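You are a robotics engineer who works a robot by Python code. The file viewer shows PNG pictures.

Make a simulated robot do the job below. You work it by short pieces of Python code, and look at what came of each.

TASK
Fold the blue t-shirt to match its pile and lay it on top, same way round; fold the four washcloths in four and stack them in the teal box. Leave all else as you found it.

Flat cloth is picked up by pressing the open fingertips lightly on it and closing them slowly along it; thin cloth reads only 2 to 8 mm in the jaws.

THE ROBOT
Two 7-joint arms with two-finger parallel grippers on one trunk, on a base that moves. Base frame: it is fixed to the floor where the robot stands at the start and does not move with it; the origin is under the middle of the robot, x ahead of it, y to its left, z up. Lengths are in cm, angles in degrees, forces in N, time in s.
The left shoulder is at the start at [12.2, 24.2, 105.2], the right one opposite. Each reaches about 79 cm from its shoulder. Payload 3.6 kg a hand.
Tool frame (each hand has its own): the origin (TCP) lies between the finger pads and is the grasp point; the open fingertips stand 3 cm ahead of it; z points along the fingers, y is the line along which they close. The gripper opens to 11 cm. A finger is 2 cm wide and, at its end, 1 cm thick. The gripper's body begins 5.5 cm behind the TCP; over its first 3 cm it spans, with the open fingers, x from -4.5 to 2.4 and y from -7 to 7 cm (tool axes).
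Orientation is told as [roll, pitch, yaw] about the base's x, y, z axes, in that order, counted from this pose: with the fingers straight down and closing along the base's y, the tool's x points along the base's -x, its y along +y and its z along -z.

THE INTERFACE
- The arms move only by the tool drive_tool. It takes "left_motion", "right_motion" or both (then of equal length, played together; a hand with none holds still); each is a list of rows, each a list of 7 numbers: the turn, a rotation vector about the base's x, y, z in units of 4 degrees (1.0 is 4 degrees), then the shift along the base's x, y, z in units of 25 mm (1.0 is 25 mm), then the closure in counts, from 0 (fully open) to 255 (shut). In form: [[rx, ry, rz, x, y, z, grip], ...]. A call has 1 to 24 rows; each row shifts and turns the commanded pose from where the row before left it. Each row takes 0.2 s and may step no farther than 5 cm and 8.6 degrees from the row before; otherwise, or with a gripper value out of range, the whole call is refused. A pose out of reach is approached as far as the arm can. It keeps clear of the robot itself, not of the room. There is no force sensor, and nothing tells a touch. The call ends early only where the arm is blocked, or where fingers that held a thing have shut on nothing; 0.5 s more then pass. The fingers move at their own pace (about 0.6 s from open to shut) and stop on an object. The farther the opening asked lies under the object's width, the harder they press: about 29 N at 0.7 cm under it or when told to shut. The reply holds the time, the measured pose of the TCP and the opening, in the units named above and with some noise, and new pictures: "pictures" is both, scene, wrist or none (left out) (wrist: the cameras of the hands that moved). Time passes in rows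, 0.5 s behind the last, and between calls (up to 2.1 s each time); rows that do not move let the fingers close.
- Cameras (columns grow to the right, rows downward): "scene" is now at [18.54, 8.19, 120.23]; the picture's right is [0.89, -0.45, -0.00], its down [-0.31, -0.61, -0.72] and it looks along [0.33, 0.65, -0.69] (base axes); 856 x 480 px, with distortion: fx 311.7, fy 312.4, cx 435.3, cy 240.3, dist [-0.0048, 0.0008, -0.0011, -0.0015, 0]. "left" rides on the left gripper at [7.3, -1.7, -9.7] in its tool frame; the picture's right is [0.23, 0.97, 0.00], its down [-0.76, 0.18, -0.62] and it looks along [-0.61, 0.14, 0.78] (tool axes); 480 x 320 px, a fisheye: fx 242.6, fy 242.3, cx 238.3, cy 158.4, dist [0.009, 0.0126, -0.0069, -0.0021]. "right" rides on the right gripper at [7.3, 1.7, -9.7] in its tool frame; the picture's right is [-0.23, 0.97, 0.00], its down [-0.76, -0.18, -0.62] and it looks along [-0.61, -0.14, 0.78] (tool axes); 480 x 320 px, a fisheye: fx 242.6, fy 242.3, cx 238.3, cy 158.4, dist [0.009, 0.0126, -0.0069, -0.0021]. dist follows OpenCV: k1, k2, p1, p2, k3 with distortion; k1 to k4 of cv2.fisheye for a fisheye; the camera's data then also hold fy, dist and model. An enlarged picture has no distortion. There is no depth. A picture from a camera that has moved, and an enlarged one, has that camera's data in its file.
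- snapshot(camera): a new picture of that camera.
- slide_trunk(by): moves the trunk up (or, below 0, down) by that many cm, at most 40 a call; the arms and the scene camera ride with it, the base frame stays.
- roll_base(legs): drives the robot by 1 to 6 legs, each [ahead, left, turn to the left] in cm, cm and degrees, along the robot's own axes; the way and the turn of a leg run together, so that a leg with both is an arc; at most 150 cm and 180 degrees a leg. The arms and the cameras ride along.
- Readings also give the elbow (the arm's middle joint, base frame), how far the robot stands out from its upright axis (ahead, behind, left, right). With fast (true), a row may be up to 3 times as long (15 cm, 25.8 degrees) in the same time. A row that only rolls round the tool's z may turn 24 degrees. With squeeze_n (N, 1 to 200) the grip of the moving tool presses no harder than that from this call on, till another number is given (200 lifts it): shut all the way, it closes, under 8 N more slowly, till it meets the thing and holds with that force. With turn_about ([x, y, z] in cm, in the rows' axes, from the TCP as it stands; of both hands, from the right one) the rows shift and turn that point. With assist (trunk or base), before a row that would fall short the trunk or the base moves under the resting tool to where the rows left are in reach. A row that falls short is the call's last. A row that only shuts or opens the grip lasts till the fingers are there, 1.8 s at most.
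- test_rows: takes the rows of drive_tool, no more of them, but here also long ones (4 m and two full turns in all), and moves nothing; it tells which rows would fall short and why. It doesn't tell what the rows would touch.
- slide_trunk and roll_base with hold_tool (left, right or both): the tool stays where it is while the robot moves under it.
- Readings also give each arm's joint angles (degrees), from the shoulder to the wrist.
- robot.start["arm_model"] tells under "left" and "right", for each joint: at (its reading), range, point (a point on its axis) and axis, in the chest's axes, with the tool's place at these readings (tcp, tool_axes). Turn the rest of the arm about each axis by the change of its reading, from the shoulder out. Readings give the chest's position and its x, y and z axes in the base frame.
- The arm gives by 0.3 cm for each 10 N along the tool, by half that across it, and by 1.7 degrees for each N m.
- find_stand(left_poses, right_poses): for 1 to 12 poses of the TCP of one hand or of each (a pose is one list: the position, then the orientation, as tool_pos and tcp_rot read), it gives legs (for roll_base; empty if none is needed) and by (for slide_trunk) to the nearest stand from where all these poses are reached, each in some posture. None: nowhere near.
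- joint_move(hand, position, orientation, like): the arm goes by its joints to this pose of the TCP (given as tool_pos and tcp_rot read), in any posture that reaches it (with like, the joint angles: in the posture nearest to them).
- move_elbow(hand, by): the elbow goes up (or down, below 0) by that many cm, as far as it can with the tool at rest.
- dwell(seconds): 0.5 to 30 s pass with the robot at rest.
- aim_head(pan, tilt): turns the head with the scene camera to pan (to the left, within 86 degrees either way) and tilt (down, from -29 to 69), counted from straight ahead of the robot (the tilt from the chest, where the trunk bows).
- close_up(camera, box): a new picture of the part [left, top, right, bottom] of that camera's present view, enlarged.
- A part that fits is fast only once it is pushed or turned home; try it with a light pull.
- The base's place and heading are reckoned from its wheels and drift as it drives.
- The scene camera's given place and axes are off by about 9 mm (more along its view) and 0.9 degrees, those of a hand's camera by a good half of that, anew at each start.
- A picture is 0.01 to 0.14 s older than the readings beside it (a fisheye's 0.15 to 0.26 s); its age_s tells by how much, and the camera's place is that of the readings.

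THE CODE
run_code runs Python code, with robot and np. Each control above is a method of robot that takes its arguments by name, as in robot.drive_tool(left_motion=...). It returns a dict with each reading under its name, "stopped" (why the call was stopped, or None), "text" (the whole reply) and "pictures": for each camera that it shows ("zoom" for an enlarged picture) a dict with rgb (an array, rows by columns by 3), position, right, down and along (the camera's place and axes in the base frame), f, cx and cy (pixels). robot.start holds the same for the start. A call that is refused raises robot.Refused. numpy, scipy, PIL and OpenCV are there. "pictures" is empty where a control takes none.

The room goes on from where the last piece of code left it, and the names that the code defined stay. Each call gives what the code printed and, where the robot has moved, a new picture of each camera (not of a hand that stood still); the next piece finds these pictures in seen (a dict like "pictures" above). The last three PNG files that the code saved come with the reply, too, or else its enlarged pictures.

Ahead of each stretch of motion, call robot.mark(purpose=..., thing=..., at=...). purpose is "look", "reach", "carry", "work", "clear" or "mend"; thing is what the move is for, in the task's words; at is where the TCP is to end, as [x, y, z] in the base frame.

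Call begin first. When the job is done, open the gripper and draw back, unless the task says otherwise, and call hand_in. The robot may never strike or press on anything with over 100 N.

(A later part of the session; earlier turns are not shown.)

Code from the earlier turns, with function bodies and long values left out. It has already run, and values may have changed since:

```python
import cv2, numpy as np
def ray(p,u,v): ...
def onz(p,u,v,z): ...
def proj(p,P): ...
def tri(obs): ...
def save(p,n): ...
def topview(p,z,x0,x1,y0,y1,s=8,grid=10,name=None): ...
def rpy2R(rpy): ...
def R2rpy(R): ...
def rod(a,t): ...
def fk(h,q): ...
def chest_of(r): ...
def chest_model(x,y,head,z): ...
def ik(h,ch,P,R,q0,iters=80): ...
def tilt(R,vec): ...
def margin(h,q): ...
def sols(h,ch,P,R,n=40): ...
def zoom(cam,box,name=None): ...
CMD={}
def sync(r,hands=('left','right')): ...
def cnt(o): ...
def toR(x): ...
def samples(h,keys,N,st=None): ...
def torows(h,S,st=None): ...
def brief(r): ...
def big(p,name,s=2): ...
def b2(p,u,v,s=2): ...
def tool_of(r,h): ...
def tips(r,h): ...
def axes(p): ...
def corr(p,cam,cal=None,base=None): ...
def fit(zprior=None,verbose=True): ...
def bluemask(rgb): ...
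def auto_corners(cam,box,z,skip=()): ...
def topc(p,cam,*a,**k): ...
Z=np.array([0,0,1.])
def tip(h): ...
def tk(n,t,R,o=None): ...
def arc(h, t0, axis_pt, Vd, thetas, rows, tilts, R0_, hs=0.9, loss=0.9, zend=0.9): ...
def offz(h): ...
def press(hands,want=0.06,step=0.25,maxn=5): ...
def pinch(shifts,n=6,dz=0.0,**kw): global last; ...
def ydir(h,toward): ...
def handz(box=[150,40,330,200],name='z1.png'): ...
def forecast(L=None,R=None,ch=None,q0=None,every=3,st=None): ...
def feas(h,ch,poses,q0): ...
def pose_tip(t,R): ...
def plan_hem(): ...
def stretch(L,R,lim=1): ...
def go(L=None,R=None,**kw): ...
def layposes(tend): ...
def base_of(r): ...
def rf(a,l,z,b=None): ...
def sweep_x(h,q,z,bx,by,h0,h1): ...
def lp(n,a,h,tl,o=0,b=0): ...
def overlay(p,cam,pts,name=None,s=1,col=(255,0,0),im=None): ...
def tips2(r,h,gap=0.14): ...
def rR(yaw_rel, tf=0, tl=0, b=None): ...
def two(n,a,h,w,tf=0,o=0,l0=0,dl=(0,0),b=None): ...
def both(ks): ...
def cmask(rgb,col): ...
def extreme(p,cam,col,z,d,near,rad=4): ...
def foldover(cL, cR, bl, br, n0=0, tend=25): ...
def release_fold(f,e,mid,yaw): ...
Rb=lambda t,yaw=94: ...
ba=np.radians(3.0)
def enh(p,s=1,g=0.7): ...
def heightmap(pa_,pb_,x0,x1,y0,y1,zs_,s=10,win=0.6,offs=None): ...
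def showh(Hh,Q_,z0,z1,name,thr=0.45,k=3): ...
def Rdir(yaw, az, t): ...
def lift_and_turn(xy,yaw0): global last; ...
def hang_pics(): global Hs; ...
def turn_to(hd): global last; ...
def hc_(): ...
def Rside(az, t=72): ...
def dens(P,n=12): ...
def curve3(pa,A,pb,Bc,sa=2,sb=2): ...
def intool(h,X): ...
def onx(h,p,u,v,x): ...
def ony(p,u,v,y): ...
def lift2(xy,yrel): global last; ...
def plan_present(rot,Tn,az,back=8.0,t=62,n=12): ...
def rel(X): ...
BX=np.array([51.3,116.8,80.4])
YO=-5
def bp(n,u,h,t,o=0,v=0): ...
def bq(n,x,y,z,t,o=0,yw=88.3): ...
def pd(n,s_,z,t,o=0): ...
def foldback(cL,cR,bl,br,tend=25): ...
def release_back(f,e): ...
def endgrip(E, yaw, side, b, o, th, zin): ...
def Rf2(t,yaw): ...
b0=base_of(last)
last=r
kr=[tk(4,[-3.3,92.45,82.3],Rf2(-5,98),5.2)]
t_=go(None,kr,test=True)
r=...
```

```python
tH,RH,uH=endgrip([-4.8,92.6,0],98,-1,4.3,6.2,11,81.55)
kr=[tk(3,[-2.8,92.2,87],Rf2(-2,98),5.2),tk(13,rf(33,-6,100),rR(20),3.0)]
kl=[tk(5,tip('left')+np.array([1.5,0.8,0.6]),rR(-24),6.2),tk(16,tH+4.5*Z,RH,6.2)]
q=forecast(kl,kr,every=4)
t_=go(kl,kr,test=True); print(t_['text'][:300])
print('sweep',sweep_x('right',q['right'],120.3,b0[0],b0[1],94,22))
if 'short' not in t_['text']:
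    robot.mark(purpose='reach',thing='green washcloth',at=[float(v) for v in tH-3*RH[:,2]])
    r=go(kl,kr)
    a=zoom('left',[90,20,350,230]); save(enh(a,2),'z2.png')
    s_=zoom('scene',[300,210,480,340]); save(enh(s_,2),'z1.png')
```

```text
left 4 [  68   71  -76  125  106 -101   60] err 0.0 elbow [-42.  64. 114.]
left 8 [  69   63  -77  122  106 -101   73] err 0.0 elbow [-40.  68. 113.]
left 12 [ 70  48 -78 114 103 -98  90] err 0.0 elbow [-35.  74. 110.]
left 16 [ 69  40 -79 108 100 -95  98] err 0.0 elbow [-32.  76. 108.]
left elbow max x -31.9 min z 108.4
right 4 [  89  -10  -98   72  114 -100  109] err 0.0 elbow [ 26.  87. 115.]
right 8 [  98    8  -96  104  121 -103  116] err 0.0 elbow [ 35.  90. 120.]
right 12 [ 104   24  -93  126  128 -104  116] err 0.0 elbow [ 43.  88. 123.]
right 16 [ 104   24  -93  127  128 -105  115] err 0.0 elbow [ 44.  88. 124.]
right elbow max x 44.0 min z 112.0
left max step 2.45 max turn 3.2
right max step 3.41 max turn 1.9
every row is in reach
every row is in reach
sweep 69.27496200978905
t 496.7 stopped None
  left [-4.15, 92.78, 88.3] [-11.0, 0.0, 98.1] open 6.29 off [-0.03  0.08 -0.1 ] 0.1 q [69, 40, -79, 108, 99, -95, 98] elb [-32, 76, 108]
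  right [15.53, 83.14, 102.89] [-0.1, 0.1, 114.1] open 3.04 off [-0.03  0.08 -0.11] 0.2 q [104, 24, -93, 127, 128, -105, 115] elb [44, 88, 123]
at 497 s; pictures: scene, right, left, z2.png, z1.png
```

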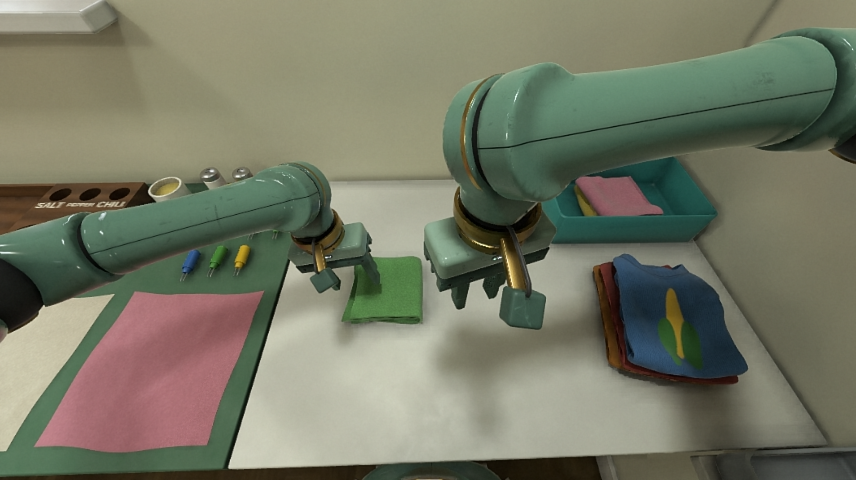

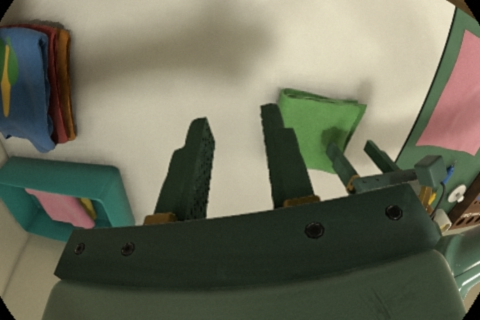

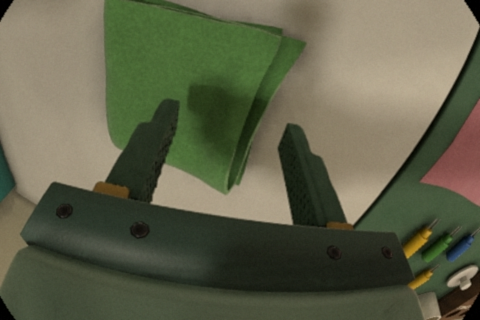

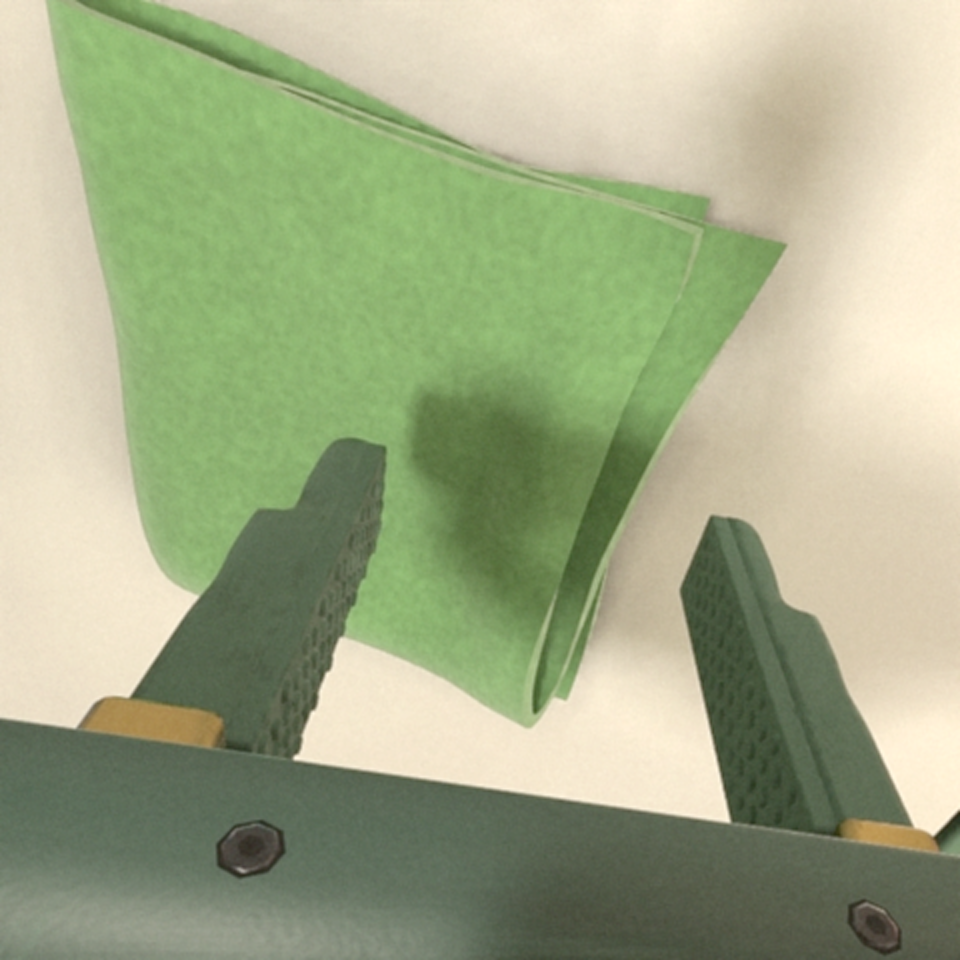

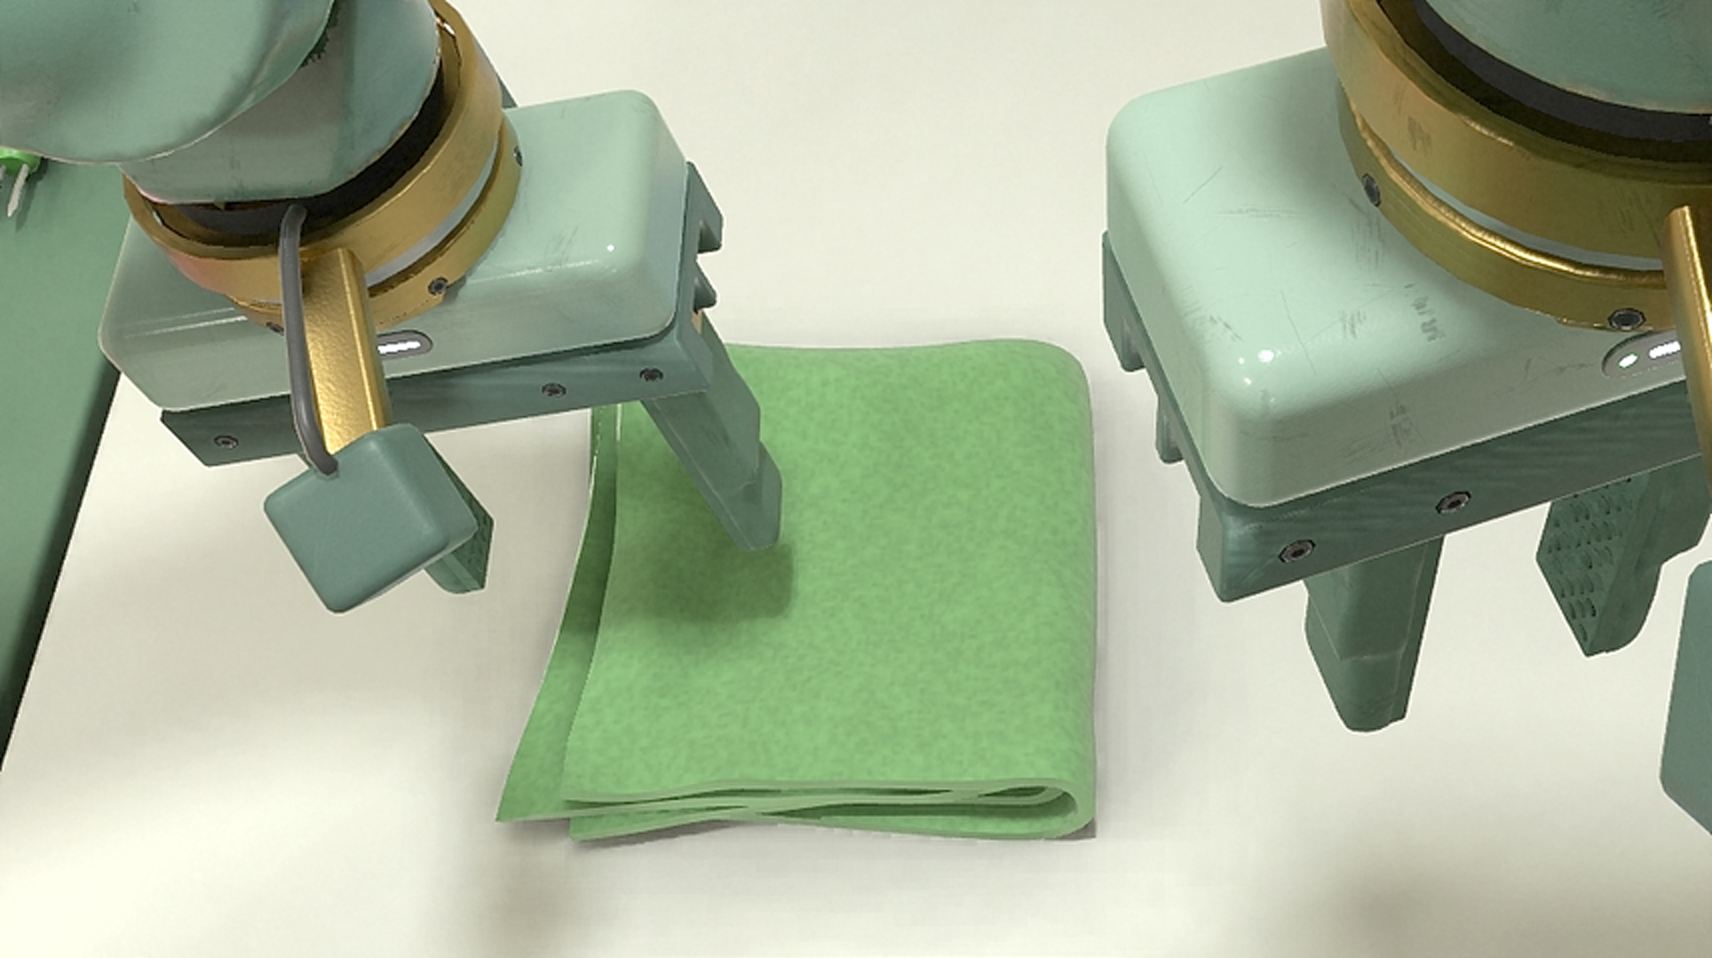

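```python
ca=corr(a,'left')
for nm,uv,z in (('L2 corner',(710,199),80.8),('L3 corner',(786,244),81.2),('L4 corner',(700,232),81.6),('L3 edge',(690,398),81.3),('L3 edge',(660,450),81.3),('L3 edge',(632,500),81.3),('L4 edge',(622,415),81.7),('L4 edge',(598,478),81.8),('L1 far',(568,698),81),('top far',(530,726),83),('fold near',(50,5),81.5),('fold far',(160,565),82),('fold mid',(112,300),81.5)):
    print(nm,np.round(onz(*b2(ca,*uv),z),2))
Hh,Q_=heightmap(ca,corr(s_,'scene'),-8,11,85,103,np.arange(80,84.6,0.1)); showh(Hh,Q_,80,84.5,'z1.png',k=4)
for y in (89,91,93,95,97,99): print(y,[round(float(Hh[int((103-y)*10),int((x+8)*10)]),1) for x in (-3,-1,1,3,5,7)])
```

```text
L2 corner [-4.1  86.96 80.8 ]
L3 corner [-5.86 87.07 81.2 ]
L4 corner [-4.17 87.48 81.6 ]
L3 edge [-5.5  90.61 81.3 ]
L3 edge [-5.41 92.04 81.3 ]
L3 edge [-5.33 93.54 81.3 ]
L4 edge [-4.22 91.49 81.7 ]
L4 edge [-4.3  93.13 81.8 ]
L1 far [ -6.31 100.9   81.  ]
top far [ -5.42 100.7   83.  ]
fold near [ 9.57 88.71 81.5 ]
fold far [  6.79 101.48  82.  ]
fold mid [ 8.45 94.18 81.5 ]
offset -0.48 score 0.548
89 [83.1, 82.9, 83.0, 83.1, 83.3, 83.0]
91 [83.3, 82.7, 82.8, 82.9, 83.0, 82.7]
93 [83.3, 82.7, 82.6, 82.7, 82.9, 82.4]
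95 [83.1, 82.0, 82.2, 82.7, 82.9, 82.2]
97 [82.4, 80.2, 80.4, 84.3, 83.1, 82.3]
99 [80.0, 80.1, 80.4, 84.5, 83.2, 82.3]
at 497 s; pictures: z1.png
```

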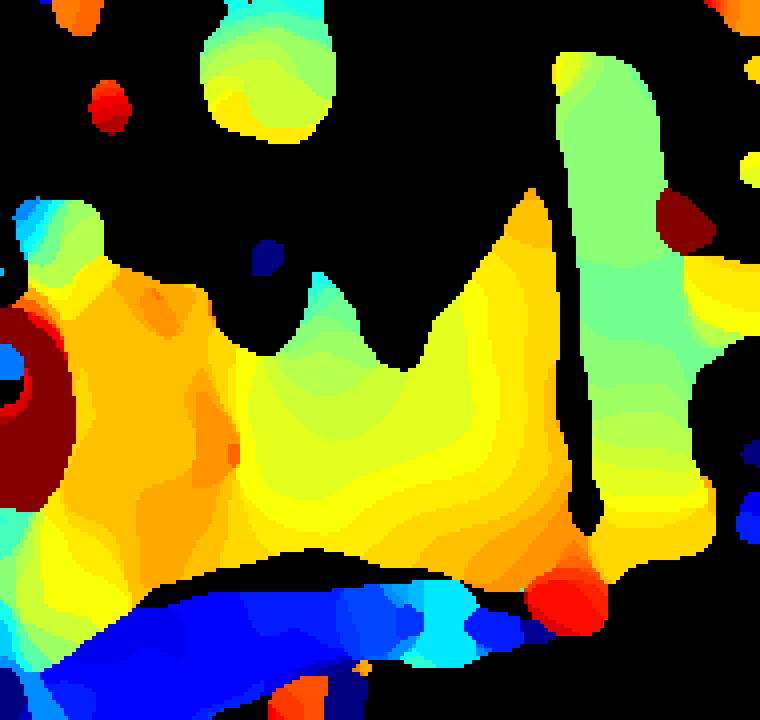

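```python
EG=[-4.8,92.6,0]
tG,RG,uG=endgrip(EG,97,-1,4.5,6.0,11,81.5)
r=go([tk(3,tG+1.0*Z,RG,6.0),tk(5,tG,RG,6.0)],None)
press(['left'],want=0.06,step=0.2,maxn=3)
a=zoom('left',[120,30,340,220]); save(enh(a,2),'z2.png')
s_=zoom('scene',[300,230,460,340]); save(enh(s_,2),'z1.png')
print(tip('left'),offz('left'))
```

```text
t 498.0 stopped None
  left [-3.75, 92.81, 83.91] [-11.1, 0.0, 97.2] open 5.98 off [0.07 0.09 0.04] 0.2 q [64, 38, -79, 104, 93, -90, 93] elb [-31, 76, 106]
  right [15.54, 83.07, 102.94] [-0.1, 0.1, 114.1] open 3.04 off [-0.02  0.01 -0.06] 0.2 q [104, 24, -93, 127, 128, -105, 115] elb [44, 88, 124]
press {'left': (np.float64(83.67), np.float64(0.23))}
[-3.26 92.79 80.73] 0.227545435786638
at 498 s; pictures: scene, left, z2.png, z1.png
```

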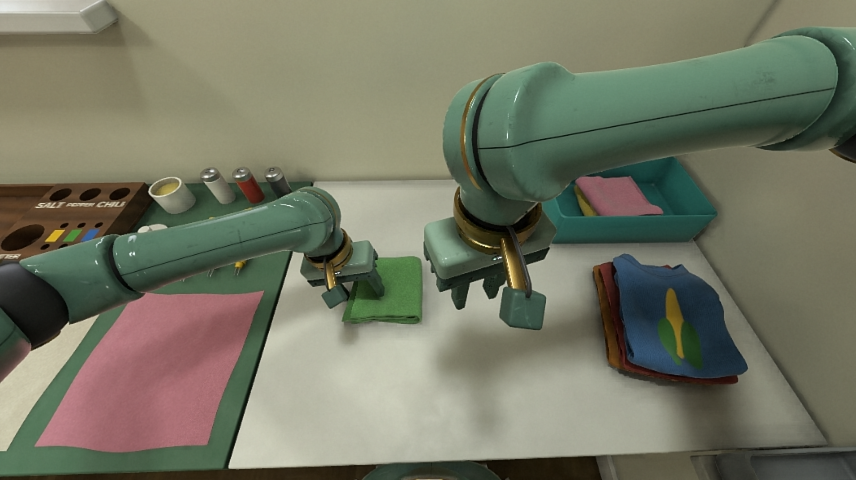

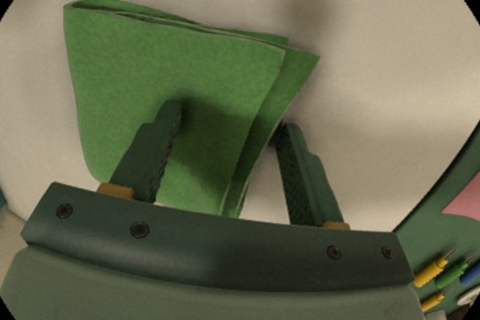

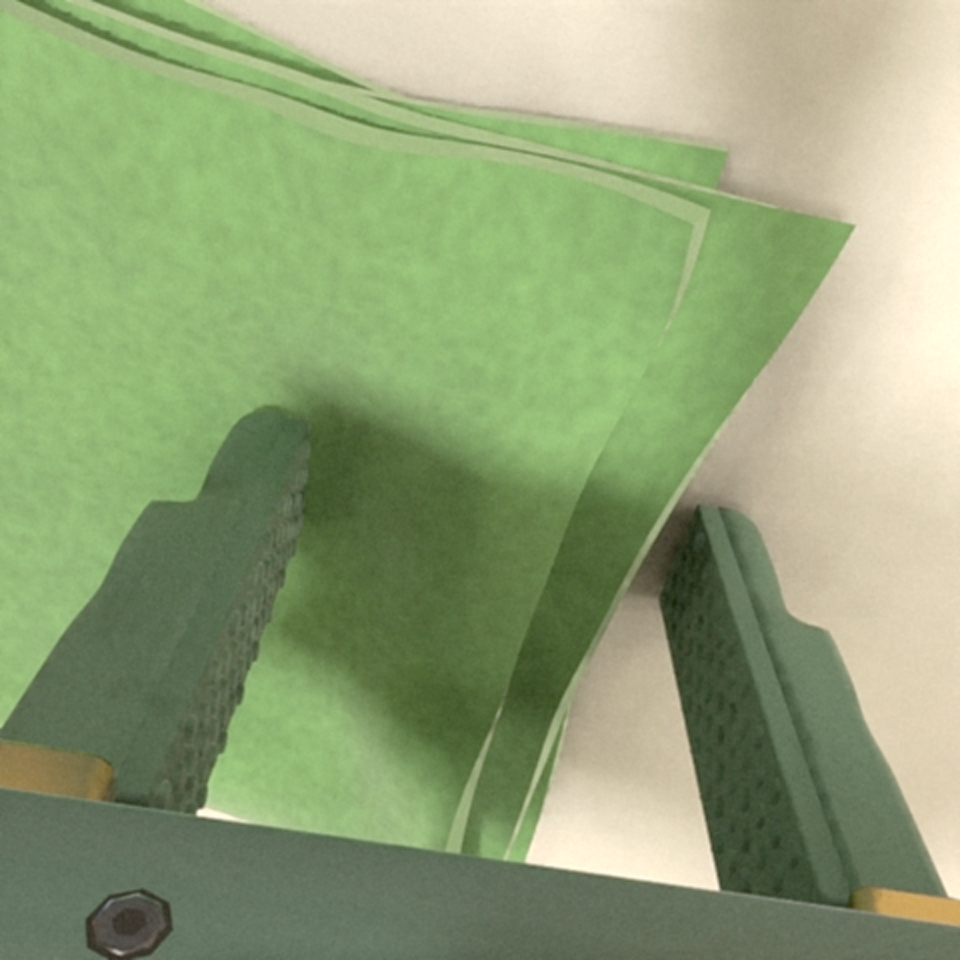

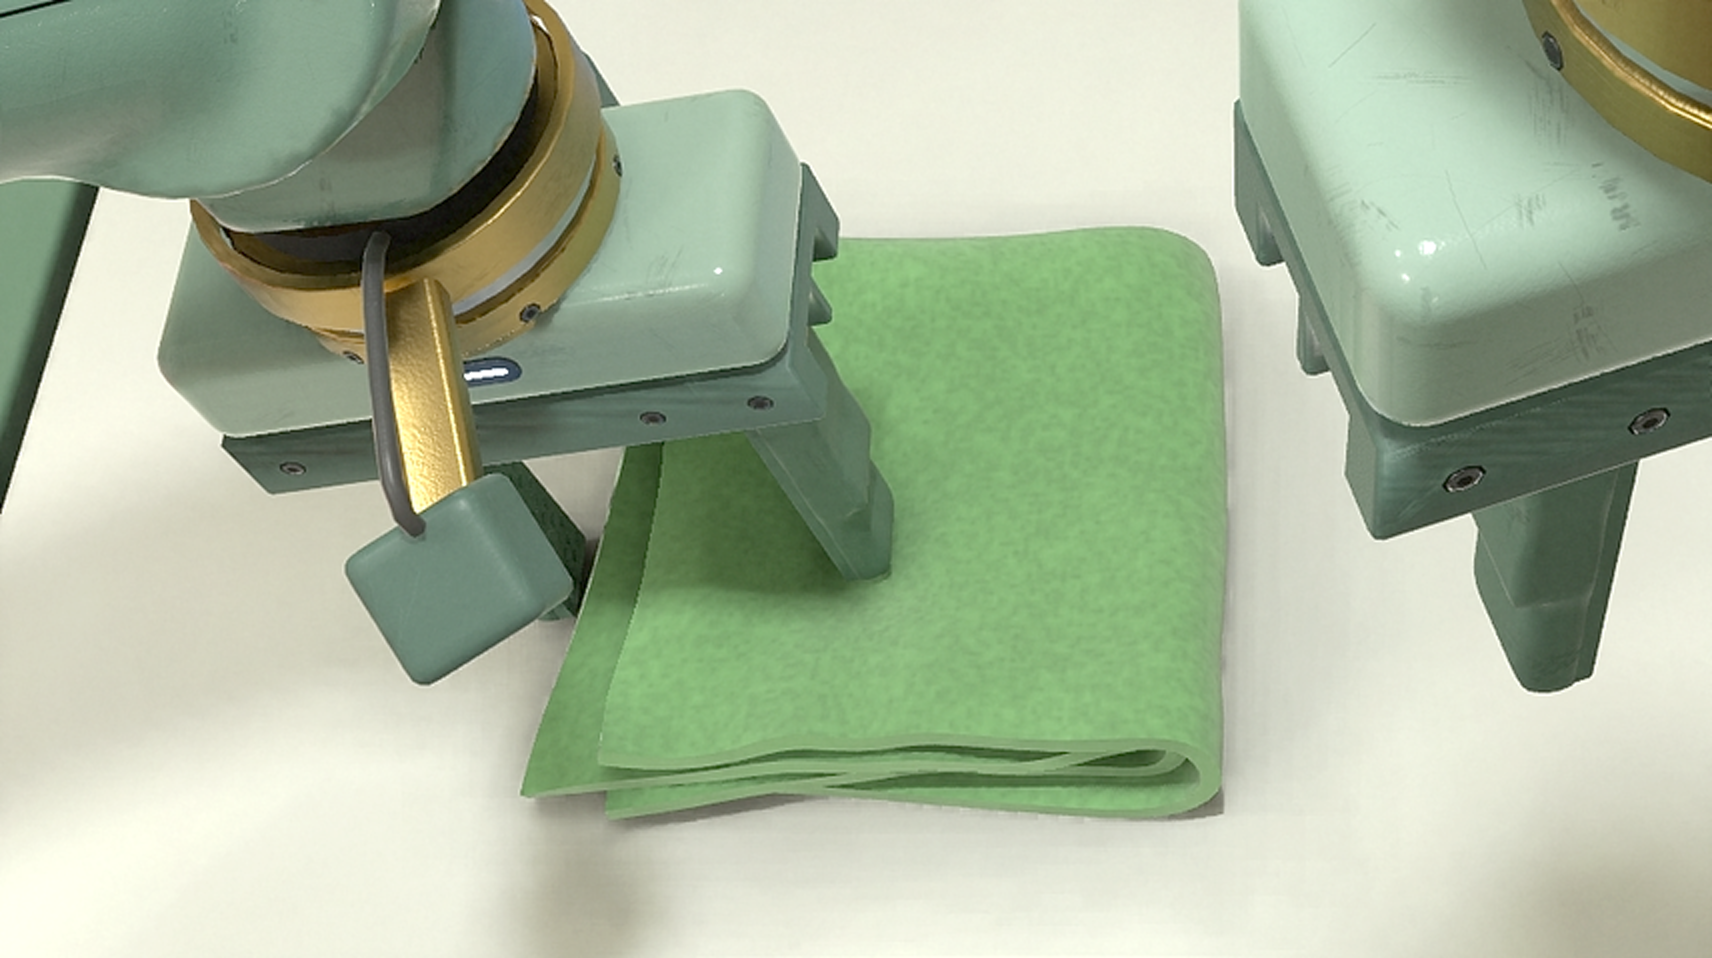

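```python
def sweep_shut(h,E,yaw,side,b,o0,zin,T,oend,cap=20,n=8):
    os_=np.linspace(o0,oend,n+1); ks=[]
    for i in range(1,n+1):
        th=min(cap,np.degrees(np.arcsin(min(1,T/(os_[i]+0.6)))))
        t,R,u=endgrip(E,yaw,side,b,os_[i],th,zin); ks.append(tk(i,t,R,float(os_[i-1]*0.75+os_[i]*0.25)))
    ks.append((n+1,ks[-1][1],ks[-1][2],oend*0.6)); ks.append((n+2,ks[-1][1],ks[-1][2],0))
    return go(ks if h=='left' else None,ks if h=='right' else None)
r=sweep_shut('left',EG,97,-1,4.5,6.0,81.35,1.26,1.4)
a=zoom('left',[120,30,340,220]); save(enh(a,2),'z2.png')
s_=zoom('scene',[300,230,460,340]); save(enh(s_,2),'z1.png')
```

```text
t 501.1 stopped None
  left [-2.0, 93.04, 84.27] [-20.4, -0.1, 97.2] open 1.19 off [0.   0.1  0.34] 0.5 q [60, 39, -75, 104, 92, -81, 86] elb [-31, 75, 105]
  right [15.55, 83.04, 102.95] [-0.1, 0.1, 114.0] open 3.04 off [-0.01 -0.02 -0.05] 0.2 q [104, 24, -93, 127, 128, -105, 115] elb [44, 88, 124]
at 501 s; pictures: scene, left, z2.png, z1.png
```

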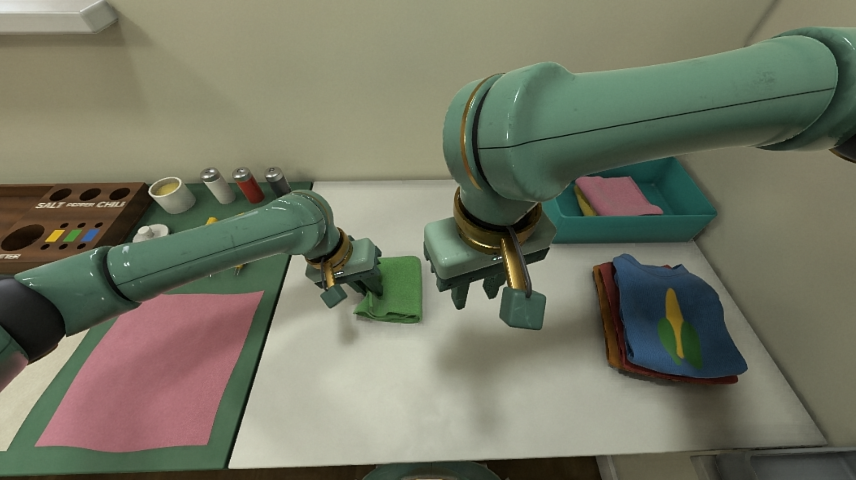

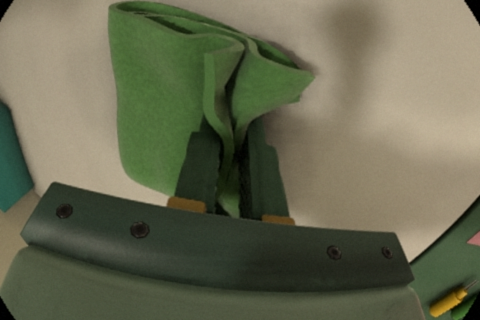

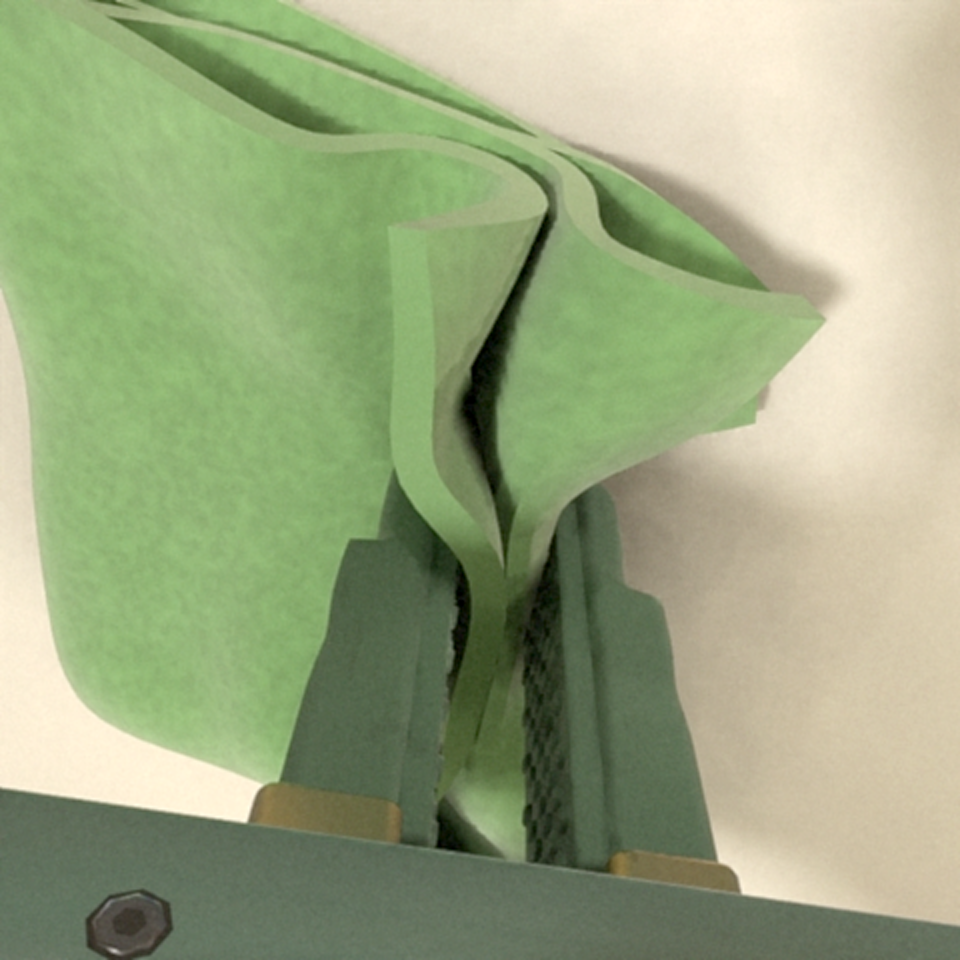

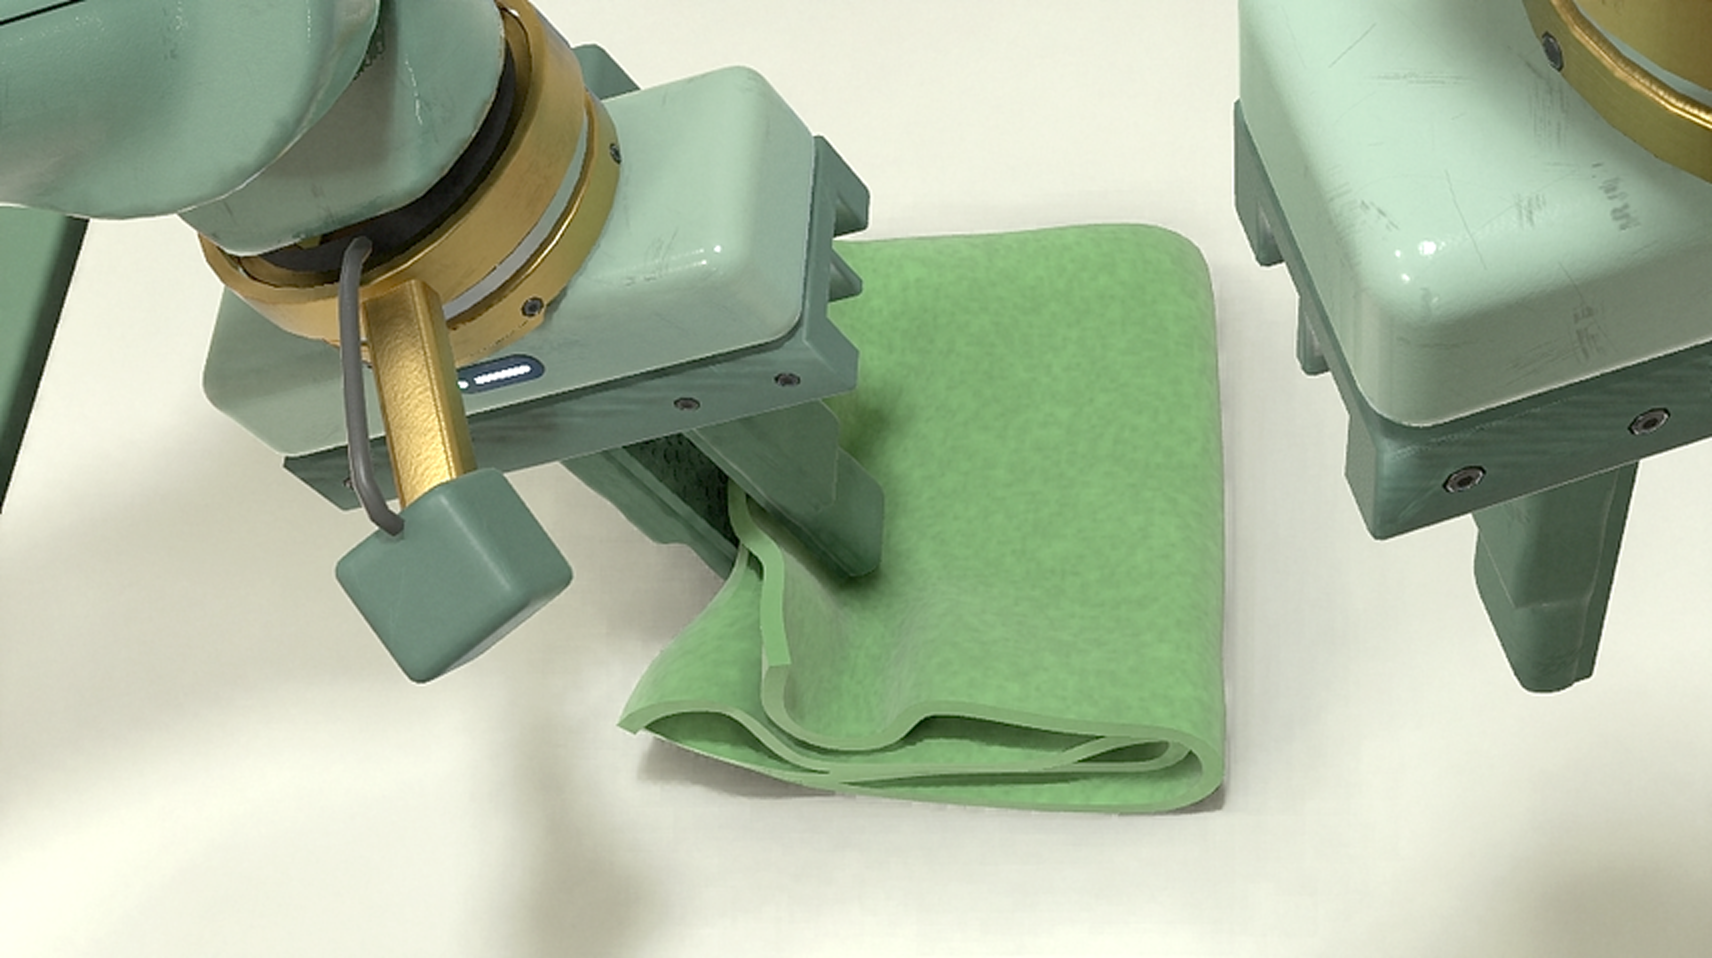

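```python
robot.mark(purpose='carry',thing='green washcloth',at=[50,117,90])
kl=[tk(3,[0.2,93.2,85.5],Rf2(-18,97),0),tk(6,[1.0,93.4,91],Rf2(-12,98),0),tk(10,[-3,93.5,99],Rf2(-8,100),0)]
r=go(kl,None)
a=zoom('left',[120,30,340,220]); save(enh(a,2),'z2.png')
s_=zoom('scene',[280,150,460,300]); save(enh(s_,2),'z1.png')
b=zoom('right',[300,80,480,260]); save(enh(b,2),'z3.png')
```

```text
t 503.7 stopped None
  left [-3.36, 93.45, 101.94] [-8.4, -0.1, 99.9] open 1.16 off [ 0.05  0.02 -0.03] 0.4 q [90, 39, -79, 112, 123, -108, 113] elb [-32, 80, 117]
  right [15.54, 83.09, 102.94] [-0.1, 0.1, 114.0] open 3.04 off [-0.02  0.03 -0.06] 0.2 q [104, 24, -93, 127, 128, -105, 115] elb [44, 88, 124]
at 505 s; pictures: scene, left, z2.png, z1.png, z3.png
```

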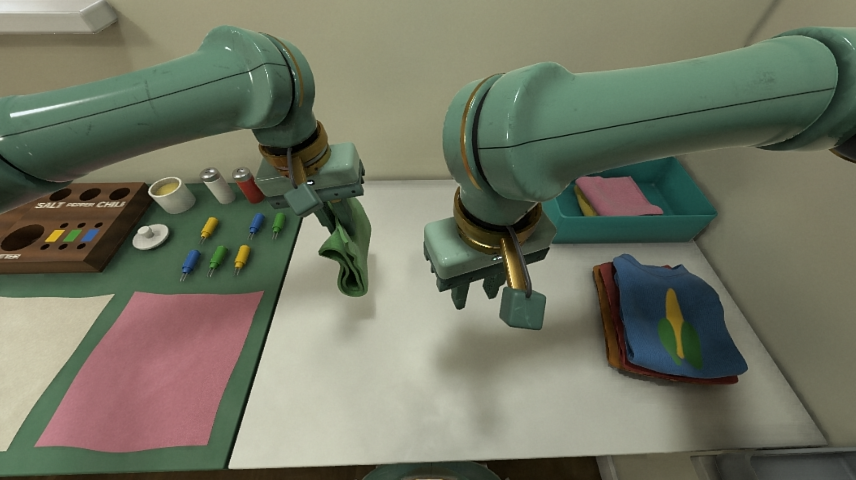

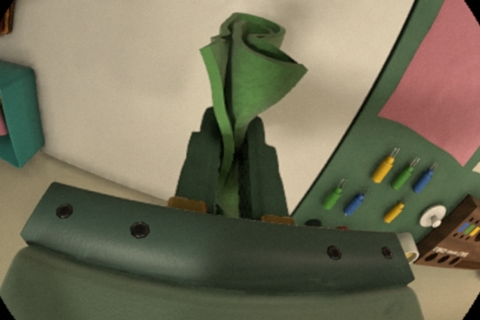

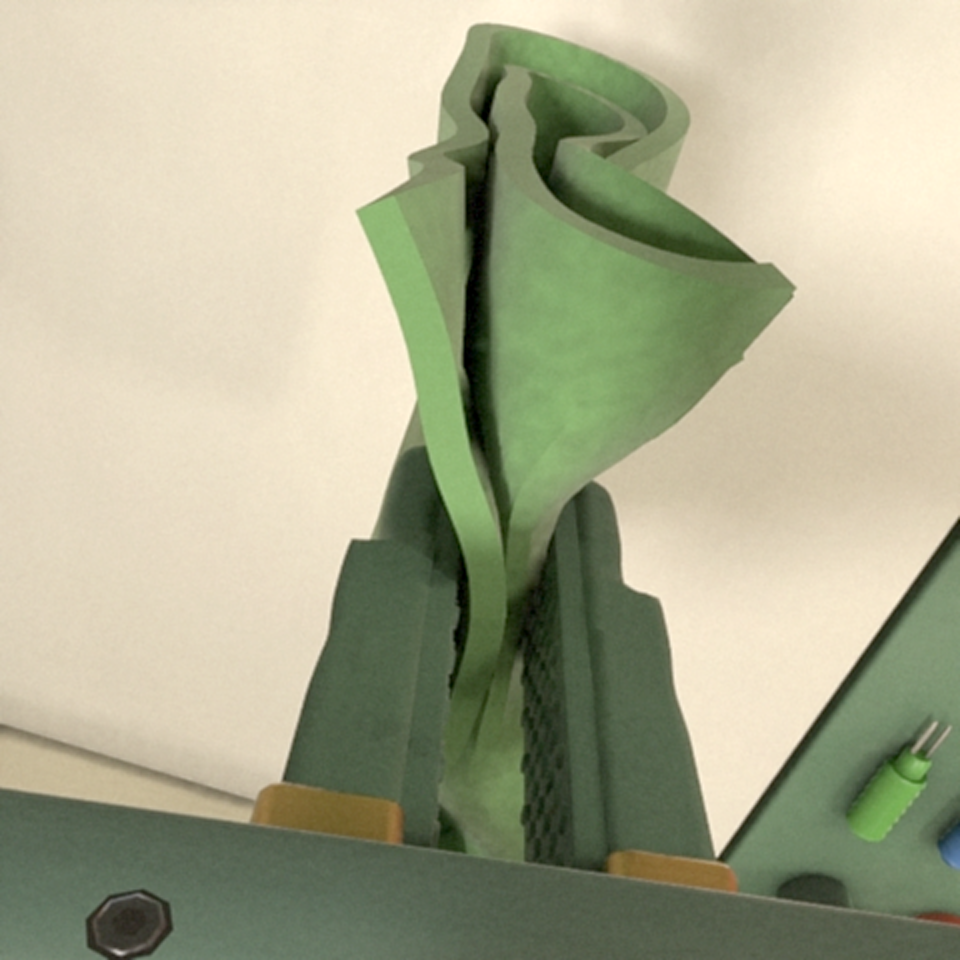

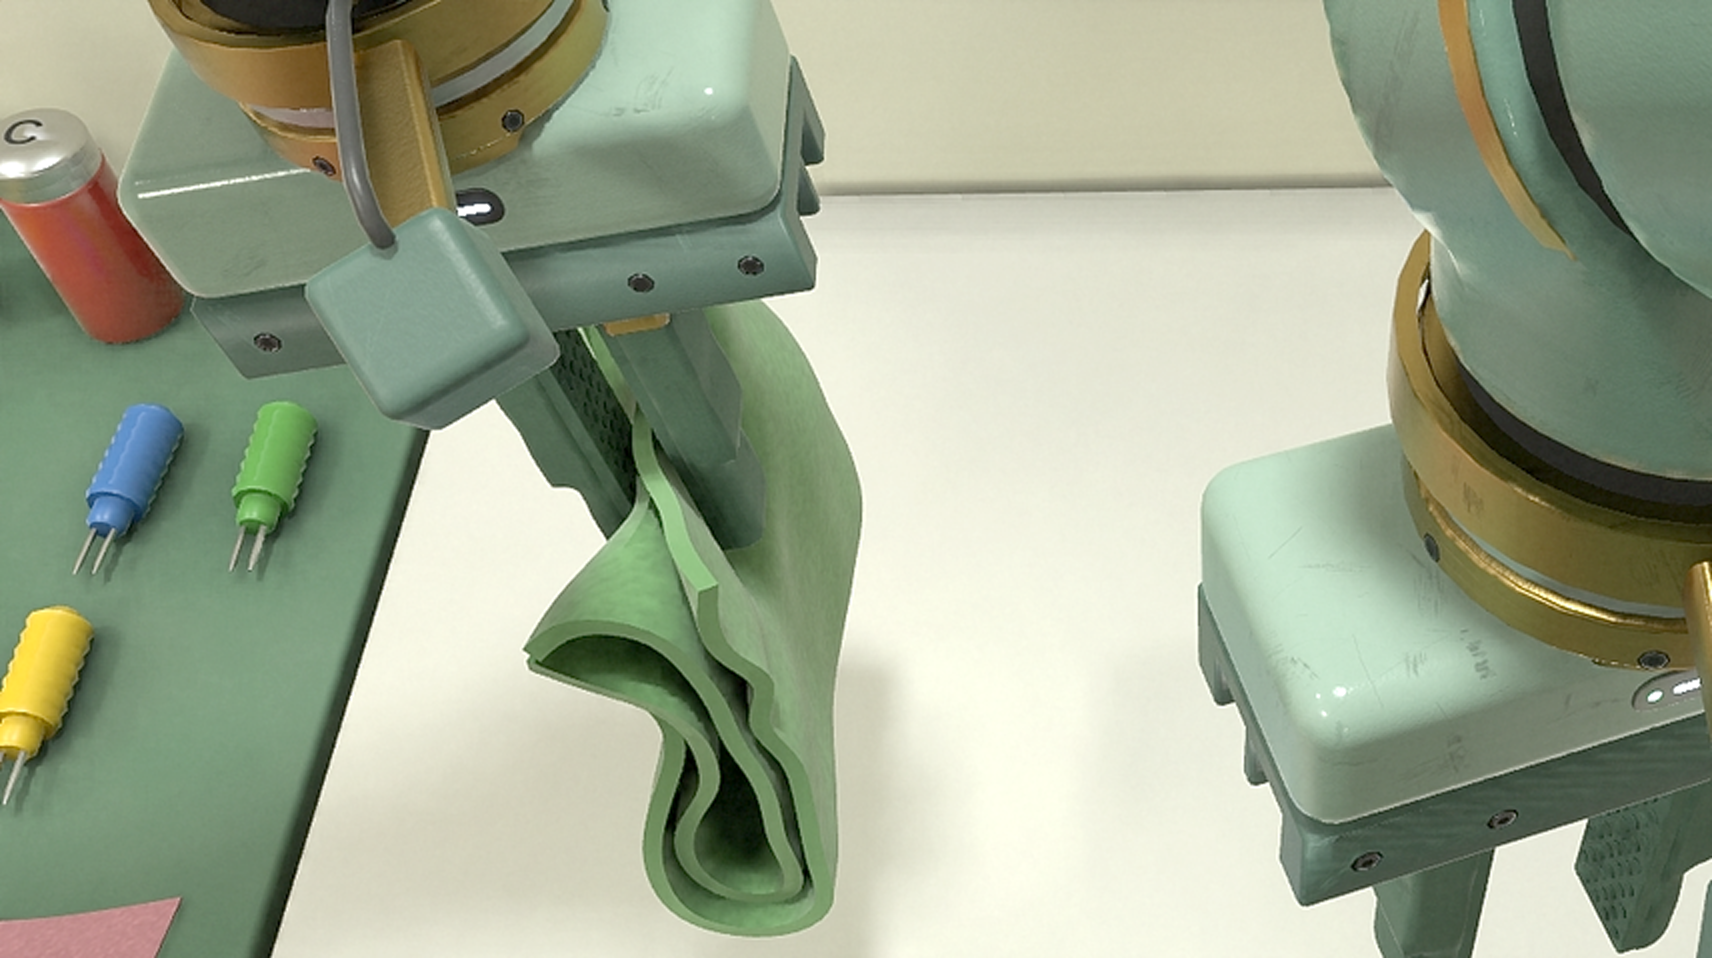

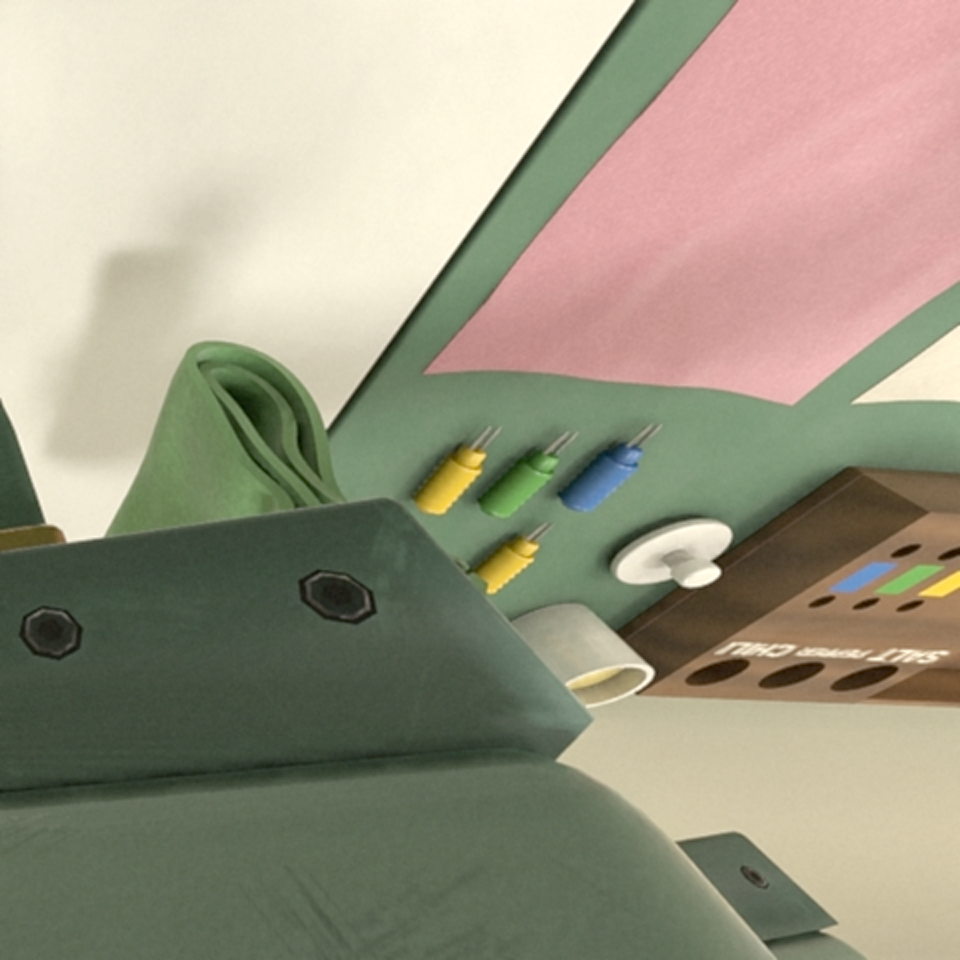

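```python
import io,contextlib
for aa,ll,zz,yw in ((32,-3,100,20),(30,0,98,20),(28,0,96,20),(28,3,96,20),(30,2,94,20),(26,0,96,10),(30,-6,94,20)):
    kr=[tk(8,rf(aa,ll,zz),rR(yw),3.0)]
    with contextlib.redirect_stdout(io.StringIO()): q=forecast(None,kr,every=0)
    p,R,pts,_=fk('right',q['right']); c,C=chest_of(last)
    print(aa,ll,zz,np.round(q['right']).astype(int),'elbow',np.round(c+C@pts[3]),'sweep %.1f'%sweep_x('right',q['right'],120.3,b0[0],b0[1],94,22))
print(last['stands out'])
```

```text
32 -3 100 [ 105   18  -93  124  128 -104  118] elbow [ 41.  89. 124.] sweep 67.8
30 0 98 [ 102   11  -95  123  124 -102  123] elbow [ 37.  89. 123.] sweep 66.1
28 0 96 [ 100   10  -97  126  119 -100  127] elbow [ 36.  89. 121.] sweep 65.8
28 3 96 [ 100    4  -96  121  120 -100  127] elbow [ 33.  89. 121.] sweep 64.2
30 2 94 [  97    7  -98  119  117 -101  123] elbow [ 35.  89. 119.] sweep 65.1
26 0 96 [102   8 -98 129 119 -97 140] elbow [ 35.  89. 123.] sweep 65.3
30 -6 94 [  96   23  -98  132  115 -102  121] elbow [ 43.  89. 119.] sweep 69.0
[50.0, 33.0, 48.0, 40.0]
at 505 s; pictures: none, as the robot has not moved
```

```python
kl=[tk(7,rf(46,21,103),tilt(rR(15),np.array([0,0,0])),0)]; kr=[tk(7,rf(29,2,97),rR(20),3.0)]
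q=forecast(kl,kr,every=7); t_=go(kl,kr,test=True); print(t_['text'][:200])
if 'short' not in t_['text']:
    r=go(kl,kr)
    sx=sweep_x('right',np.array(last['right_joint angles']),120.3,b0[0],b0[1],94,20); print(sx)
    if sx<67.5:
        turn_to(26.5); brief(last)
```

```text
left 7 [ 100   47  -84  109  134 -119  117] err 0.0 elbow [-35.  77. 121.]
left elbow max x -31.6 min z 117.6
right 7 [ 101    7  -95  121  122 -101  125] err 0.0 elbow [ 34.  89. 122.]
right elbow max x 43.5 min z 122.1
left max step 2.08 max turn 2.1
right max step 2.01 max turn 0.0
right hand would fall short: row 6, 7 (row 6: the arm would meet the robot's body; short by 1.3 cm and 0.0 degrees; the last pose is in reach with the trunk moved by 5.0 cm; with assist the robot looks for a place from which the rows are in reach)
right hand would fall short: row 6, 7 (row 6: the arm would meet the robot's body; short by 1.3 cm and 0.0 degrees; the last pose is in reach with the trunk moved by 5.0 cm; with assist the robot look
at 505 s; pictures: scene
```

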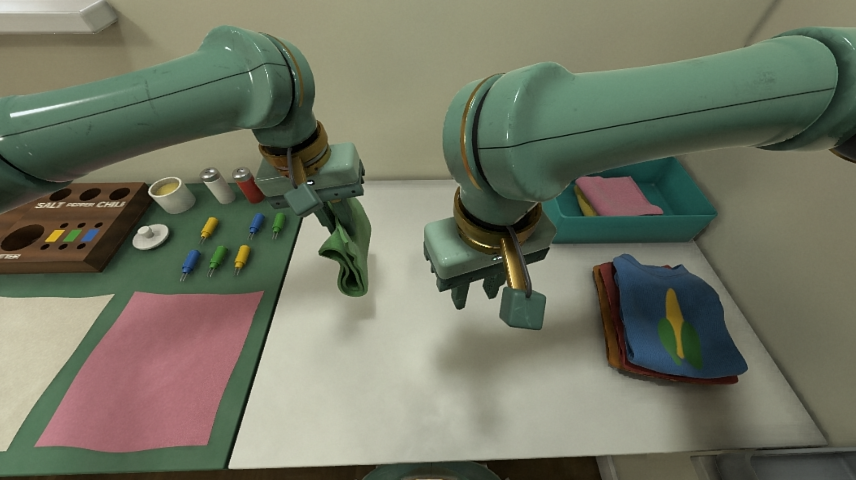

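```python
kl=[tk(7,rf(46,22,103),rR(15),0)]; kr=[tk(7,rf(33,3,97),rR(30),3.0)]
q=forecast(kl,kr,every=7); t_=go(kl,kr,test=True); print(t_['text'][:200])
sx=sweep_x('right',q['right'],120.3,b0[0],b0[1],94,20); print(sx)
if 'short' not in t_['text'] and sx<66.8:
    r=go(kl,kr)
    sx=sweep_x('right',np.array(last['right_joint angles']),120.3,b0[0],b0[1],94,20); print(sx)
    if sx<67.5:
        turn_to(26.5); brief(last)
```

```text
left 7 [  99   49  -84  109  134 -120  116] err 0.0 elbow [-35.  76. 121.]
left elbow max x -31.6 min z 117.6
right 7 [  98    7  -93  113  123 -105  109] err 0.0 elbow [ 35.  89. 121.]
right elbow max x 43.5 min z 120.6
left max step 2.27 max turn 2.1
right max step 2.02 max turn 1.8
every row is in reach
every row is in reach
65.01971404354275
t 506.4 stopped None
  left [-13.22, 94.22, 105.95] [-0.3, -0.1, 108.8] open 1.12 off [ 0.04  0.09 -0.05] 0.3 q [100, 49, -84, 109, 134, -119, 116] elb [-35, 76, 122]
  right [6.52, 82.52, 99.87] [-0.3, 0.4, 123.7] open 3.04 off [-0.06  0.07 -0.13] 0.5 q [99, 7, -94, 113, 123, -105, 109] elb [34, 89, 121]
64.93027278425227
[11.99, 49.58, 27.3] None 1.1 3.04
t 509.5 stopped None
  left [42.87, 90.71, 105.91] [0.1, -0.1, 42.5] open 1.1 off [0. 0. 0.] 0.0 q [100, 49, -85, 109, 134, -119, 116] elb [17, 104, 122]
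  right [40.03, 67.9, 99.93] [-0.2, 0.3, 57.1] open 3.04 off [0. 0. 0.] 0.0 q [99, 7, -93, 113, 123, -105, 109] elb [57, 45, 121]
at 510 s; pictures: scene, right, left
```

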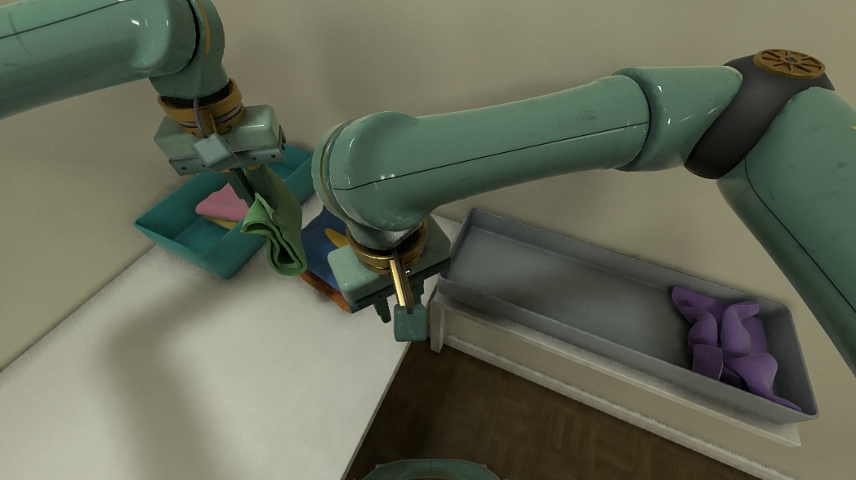

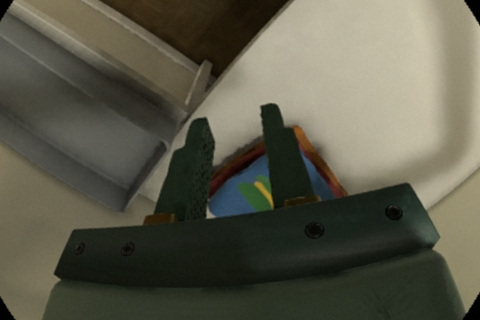

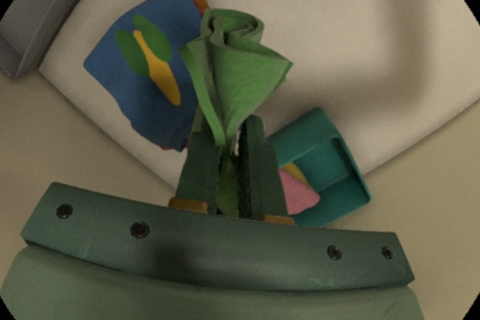

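```python
s_=zoom('scene',[120,130,340,290]); save(enh(s_,2),'z1.png')
a=zoom('left',[250,90,390,240]); save(enh(a,2),'z2.png')
cs=corr(s_,'scene'); im=topview(cs,88.5,30,72,100,132,s=20,grid=5); save(im,'z3.png')
print(BX,np.degrees(ba),YO)
```

```text
[ 51.3 116.8  80.4] 3.0000000000000004 -5
at 510 s; pictures: z1.png, z2.png, z3.png
```

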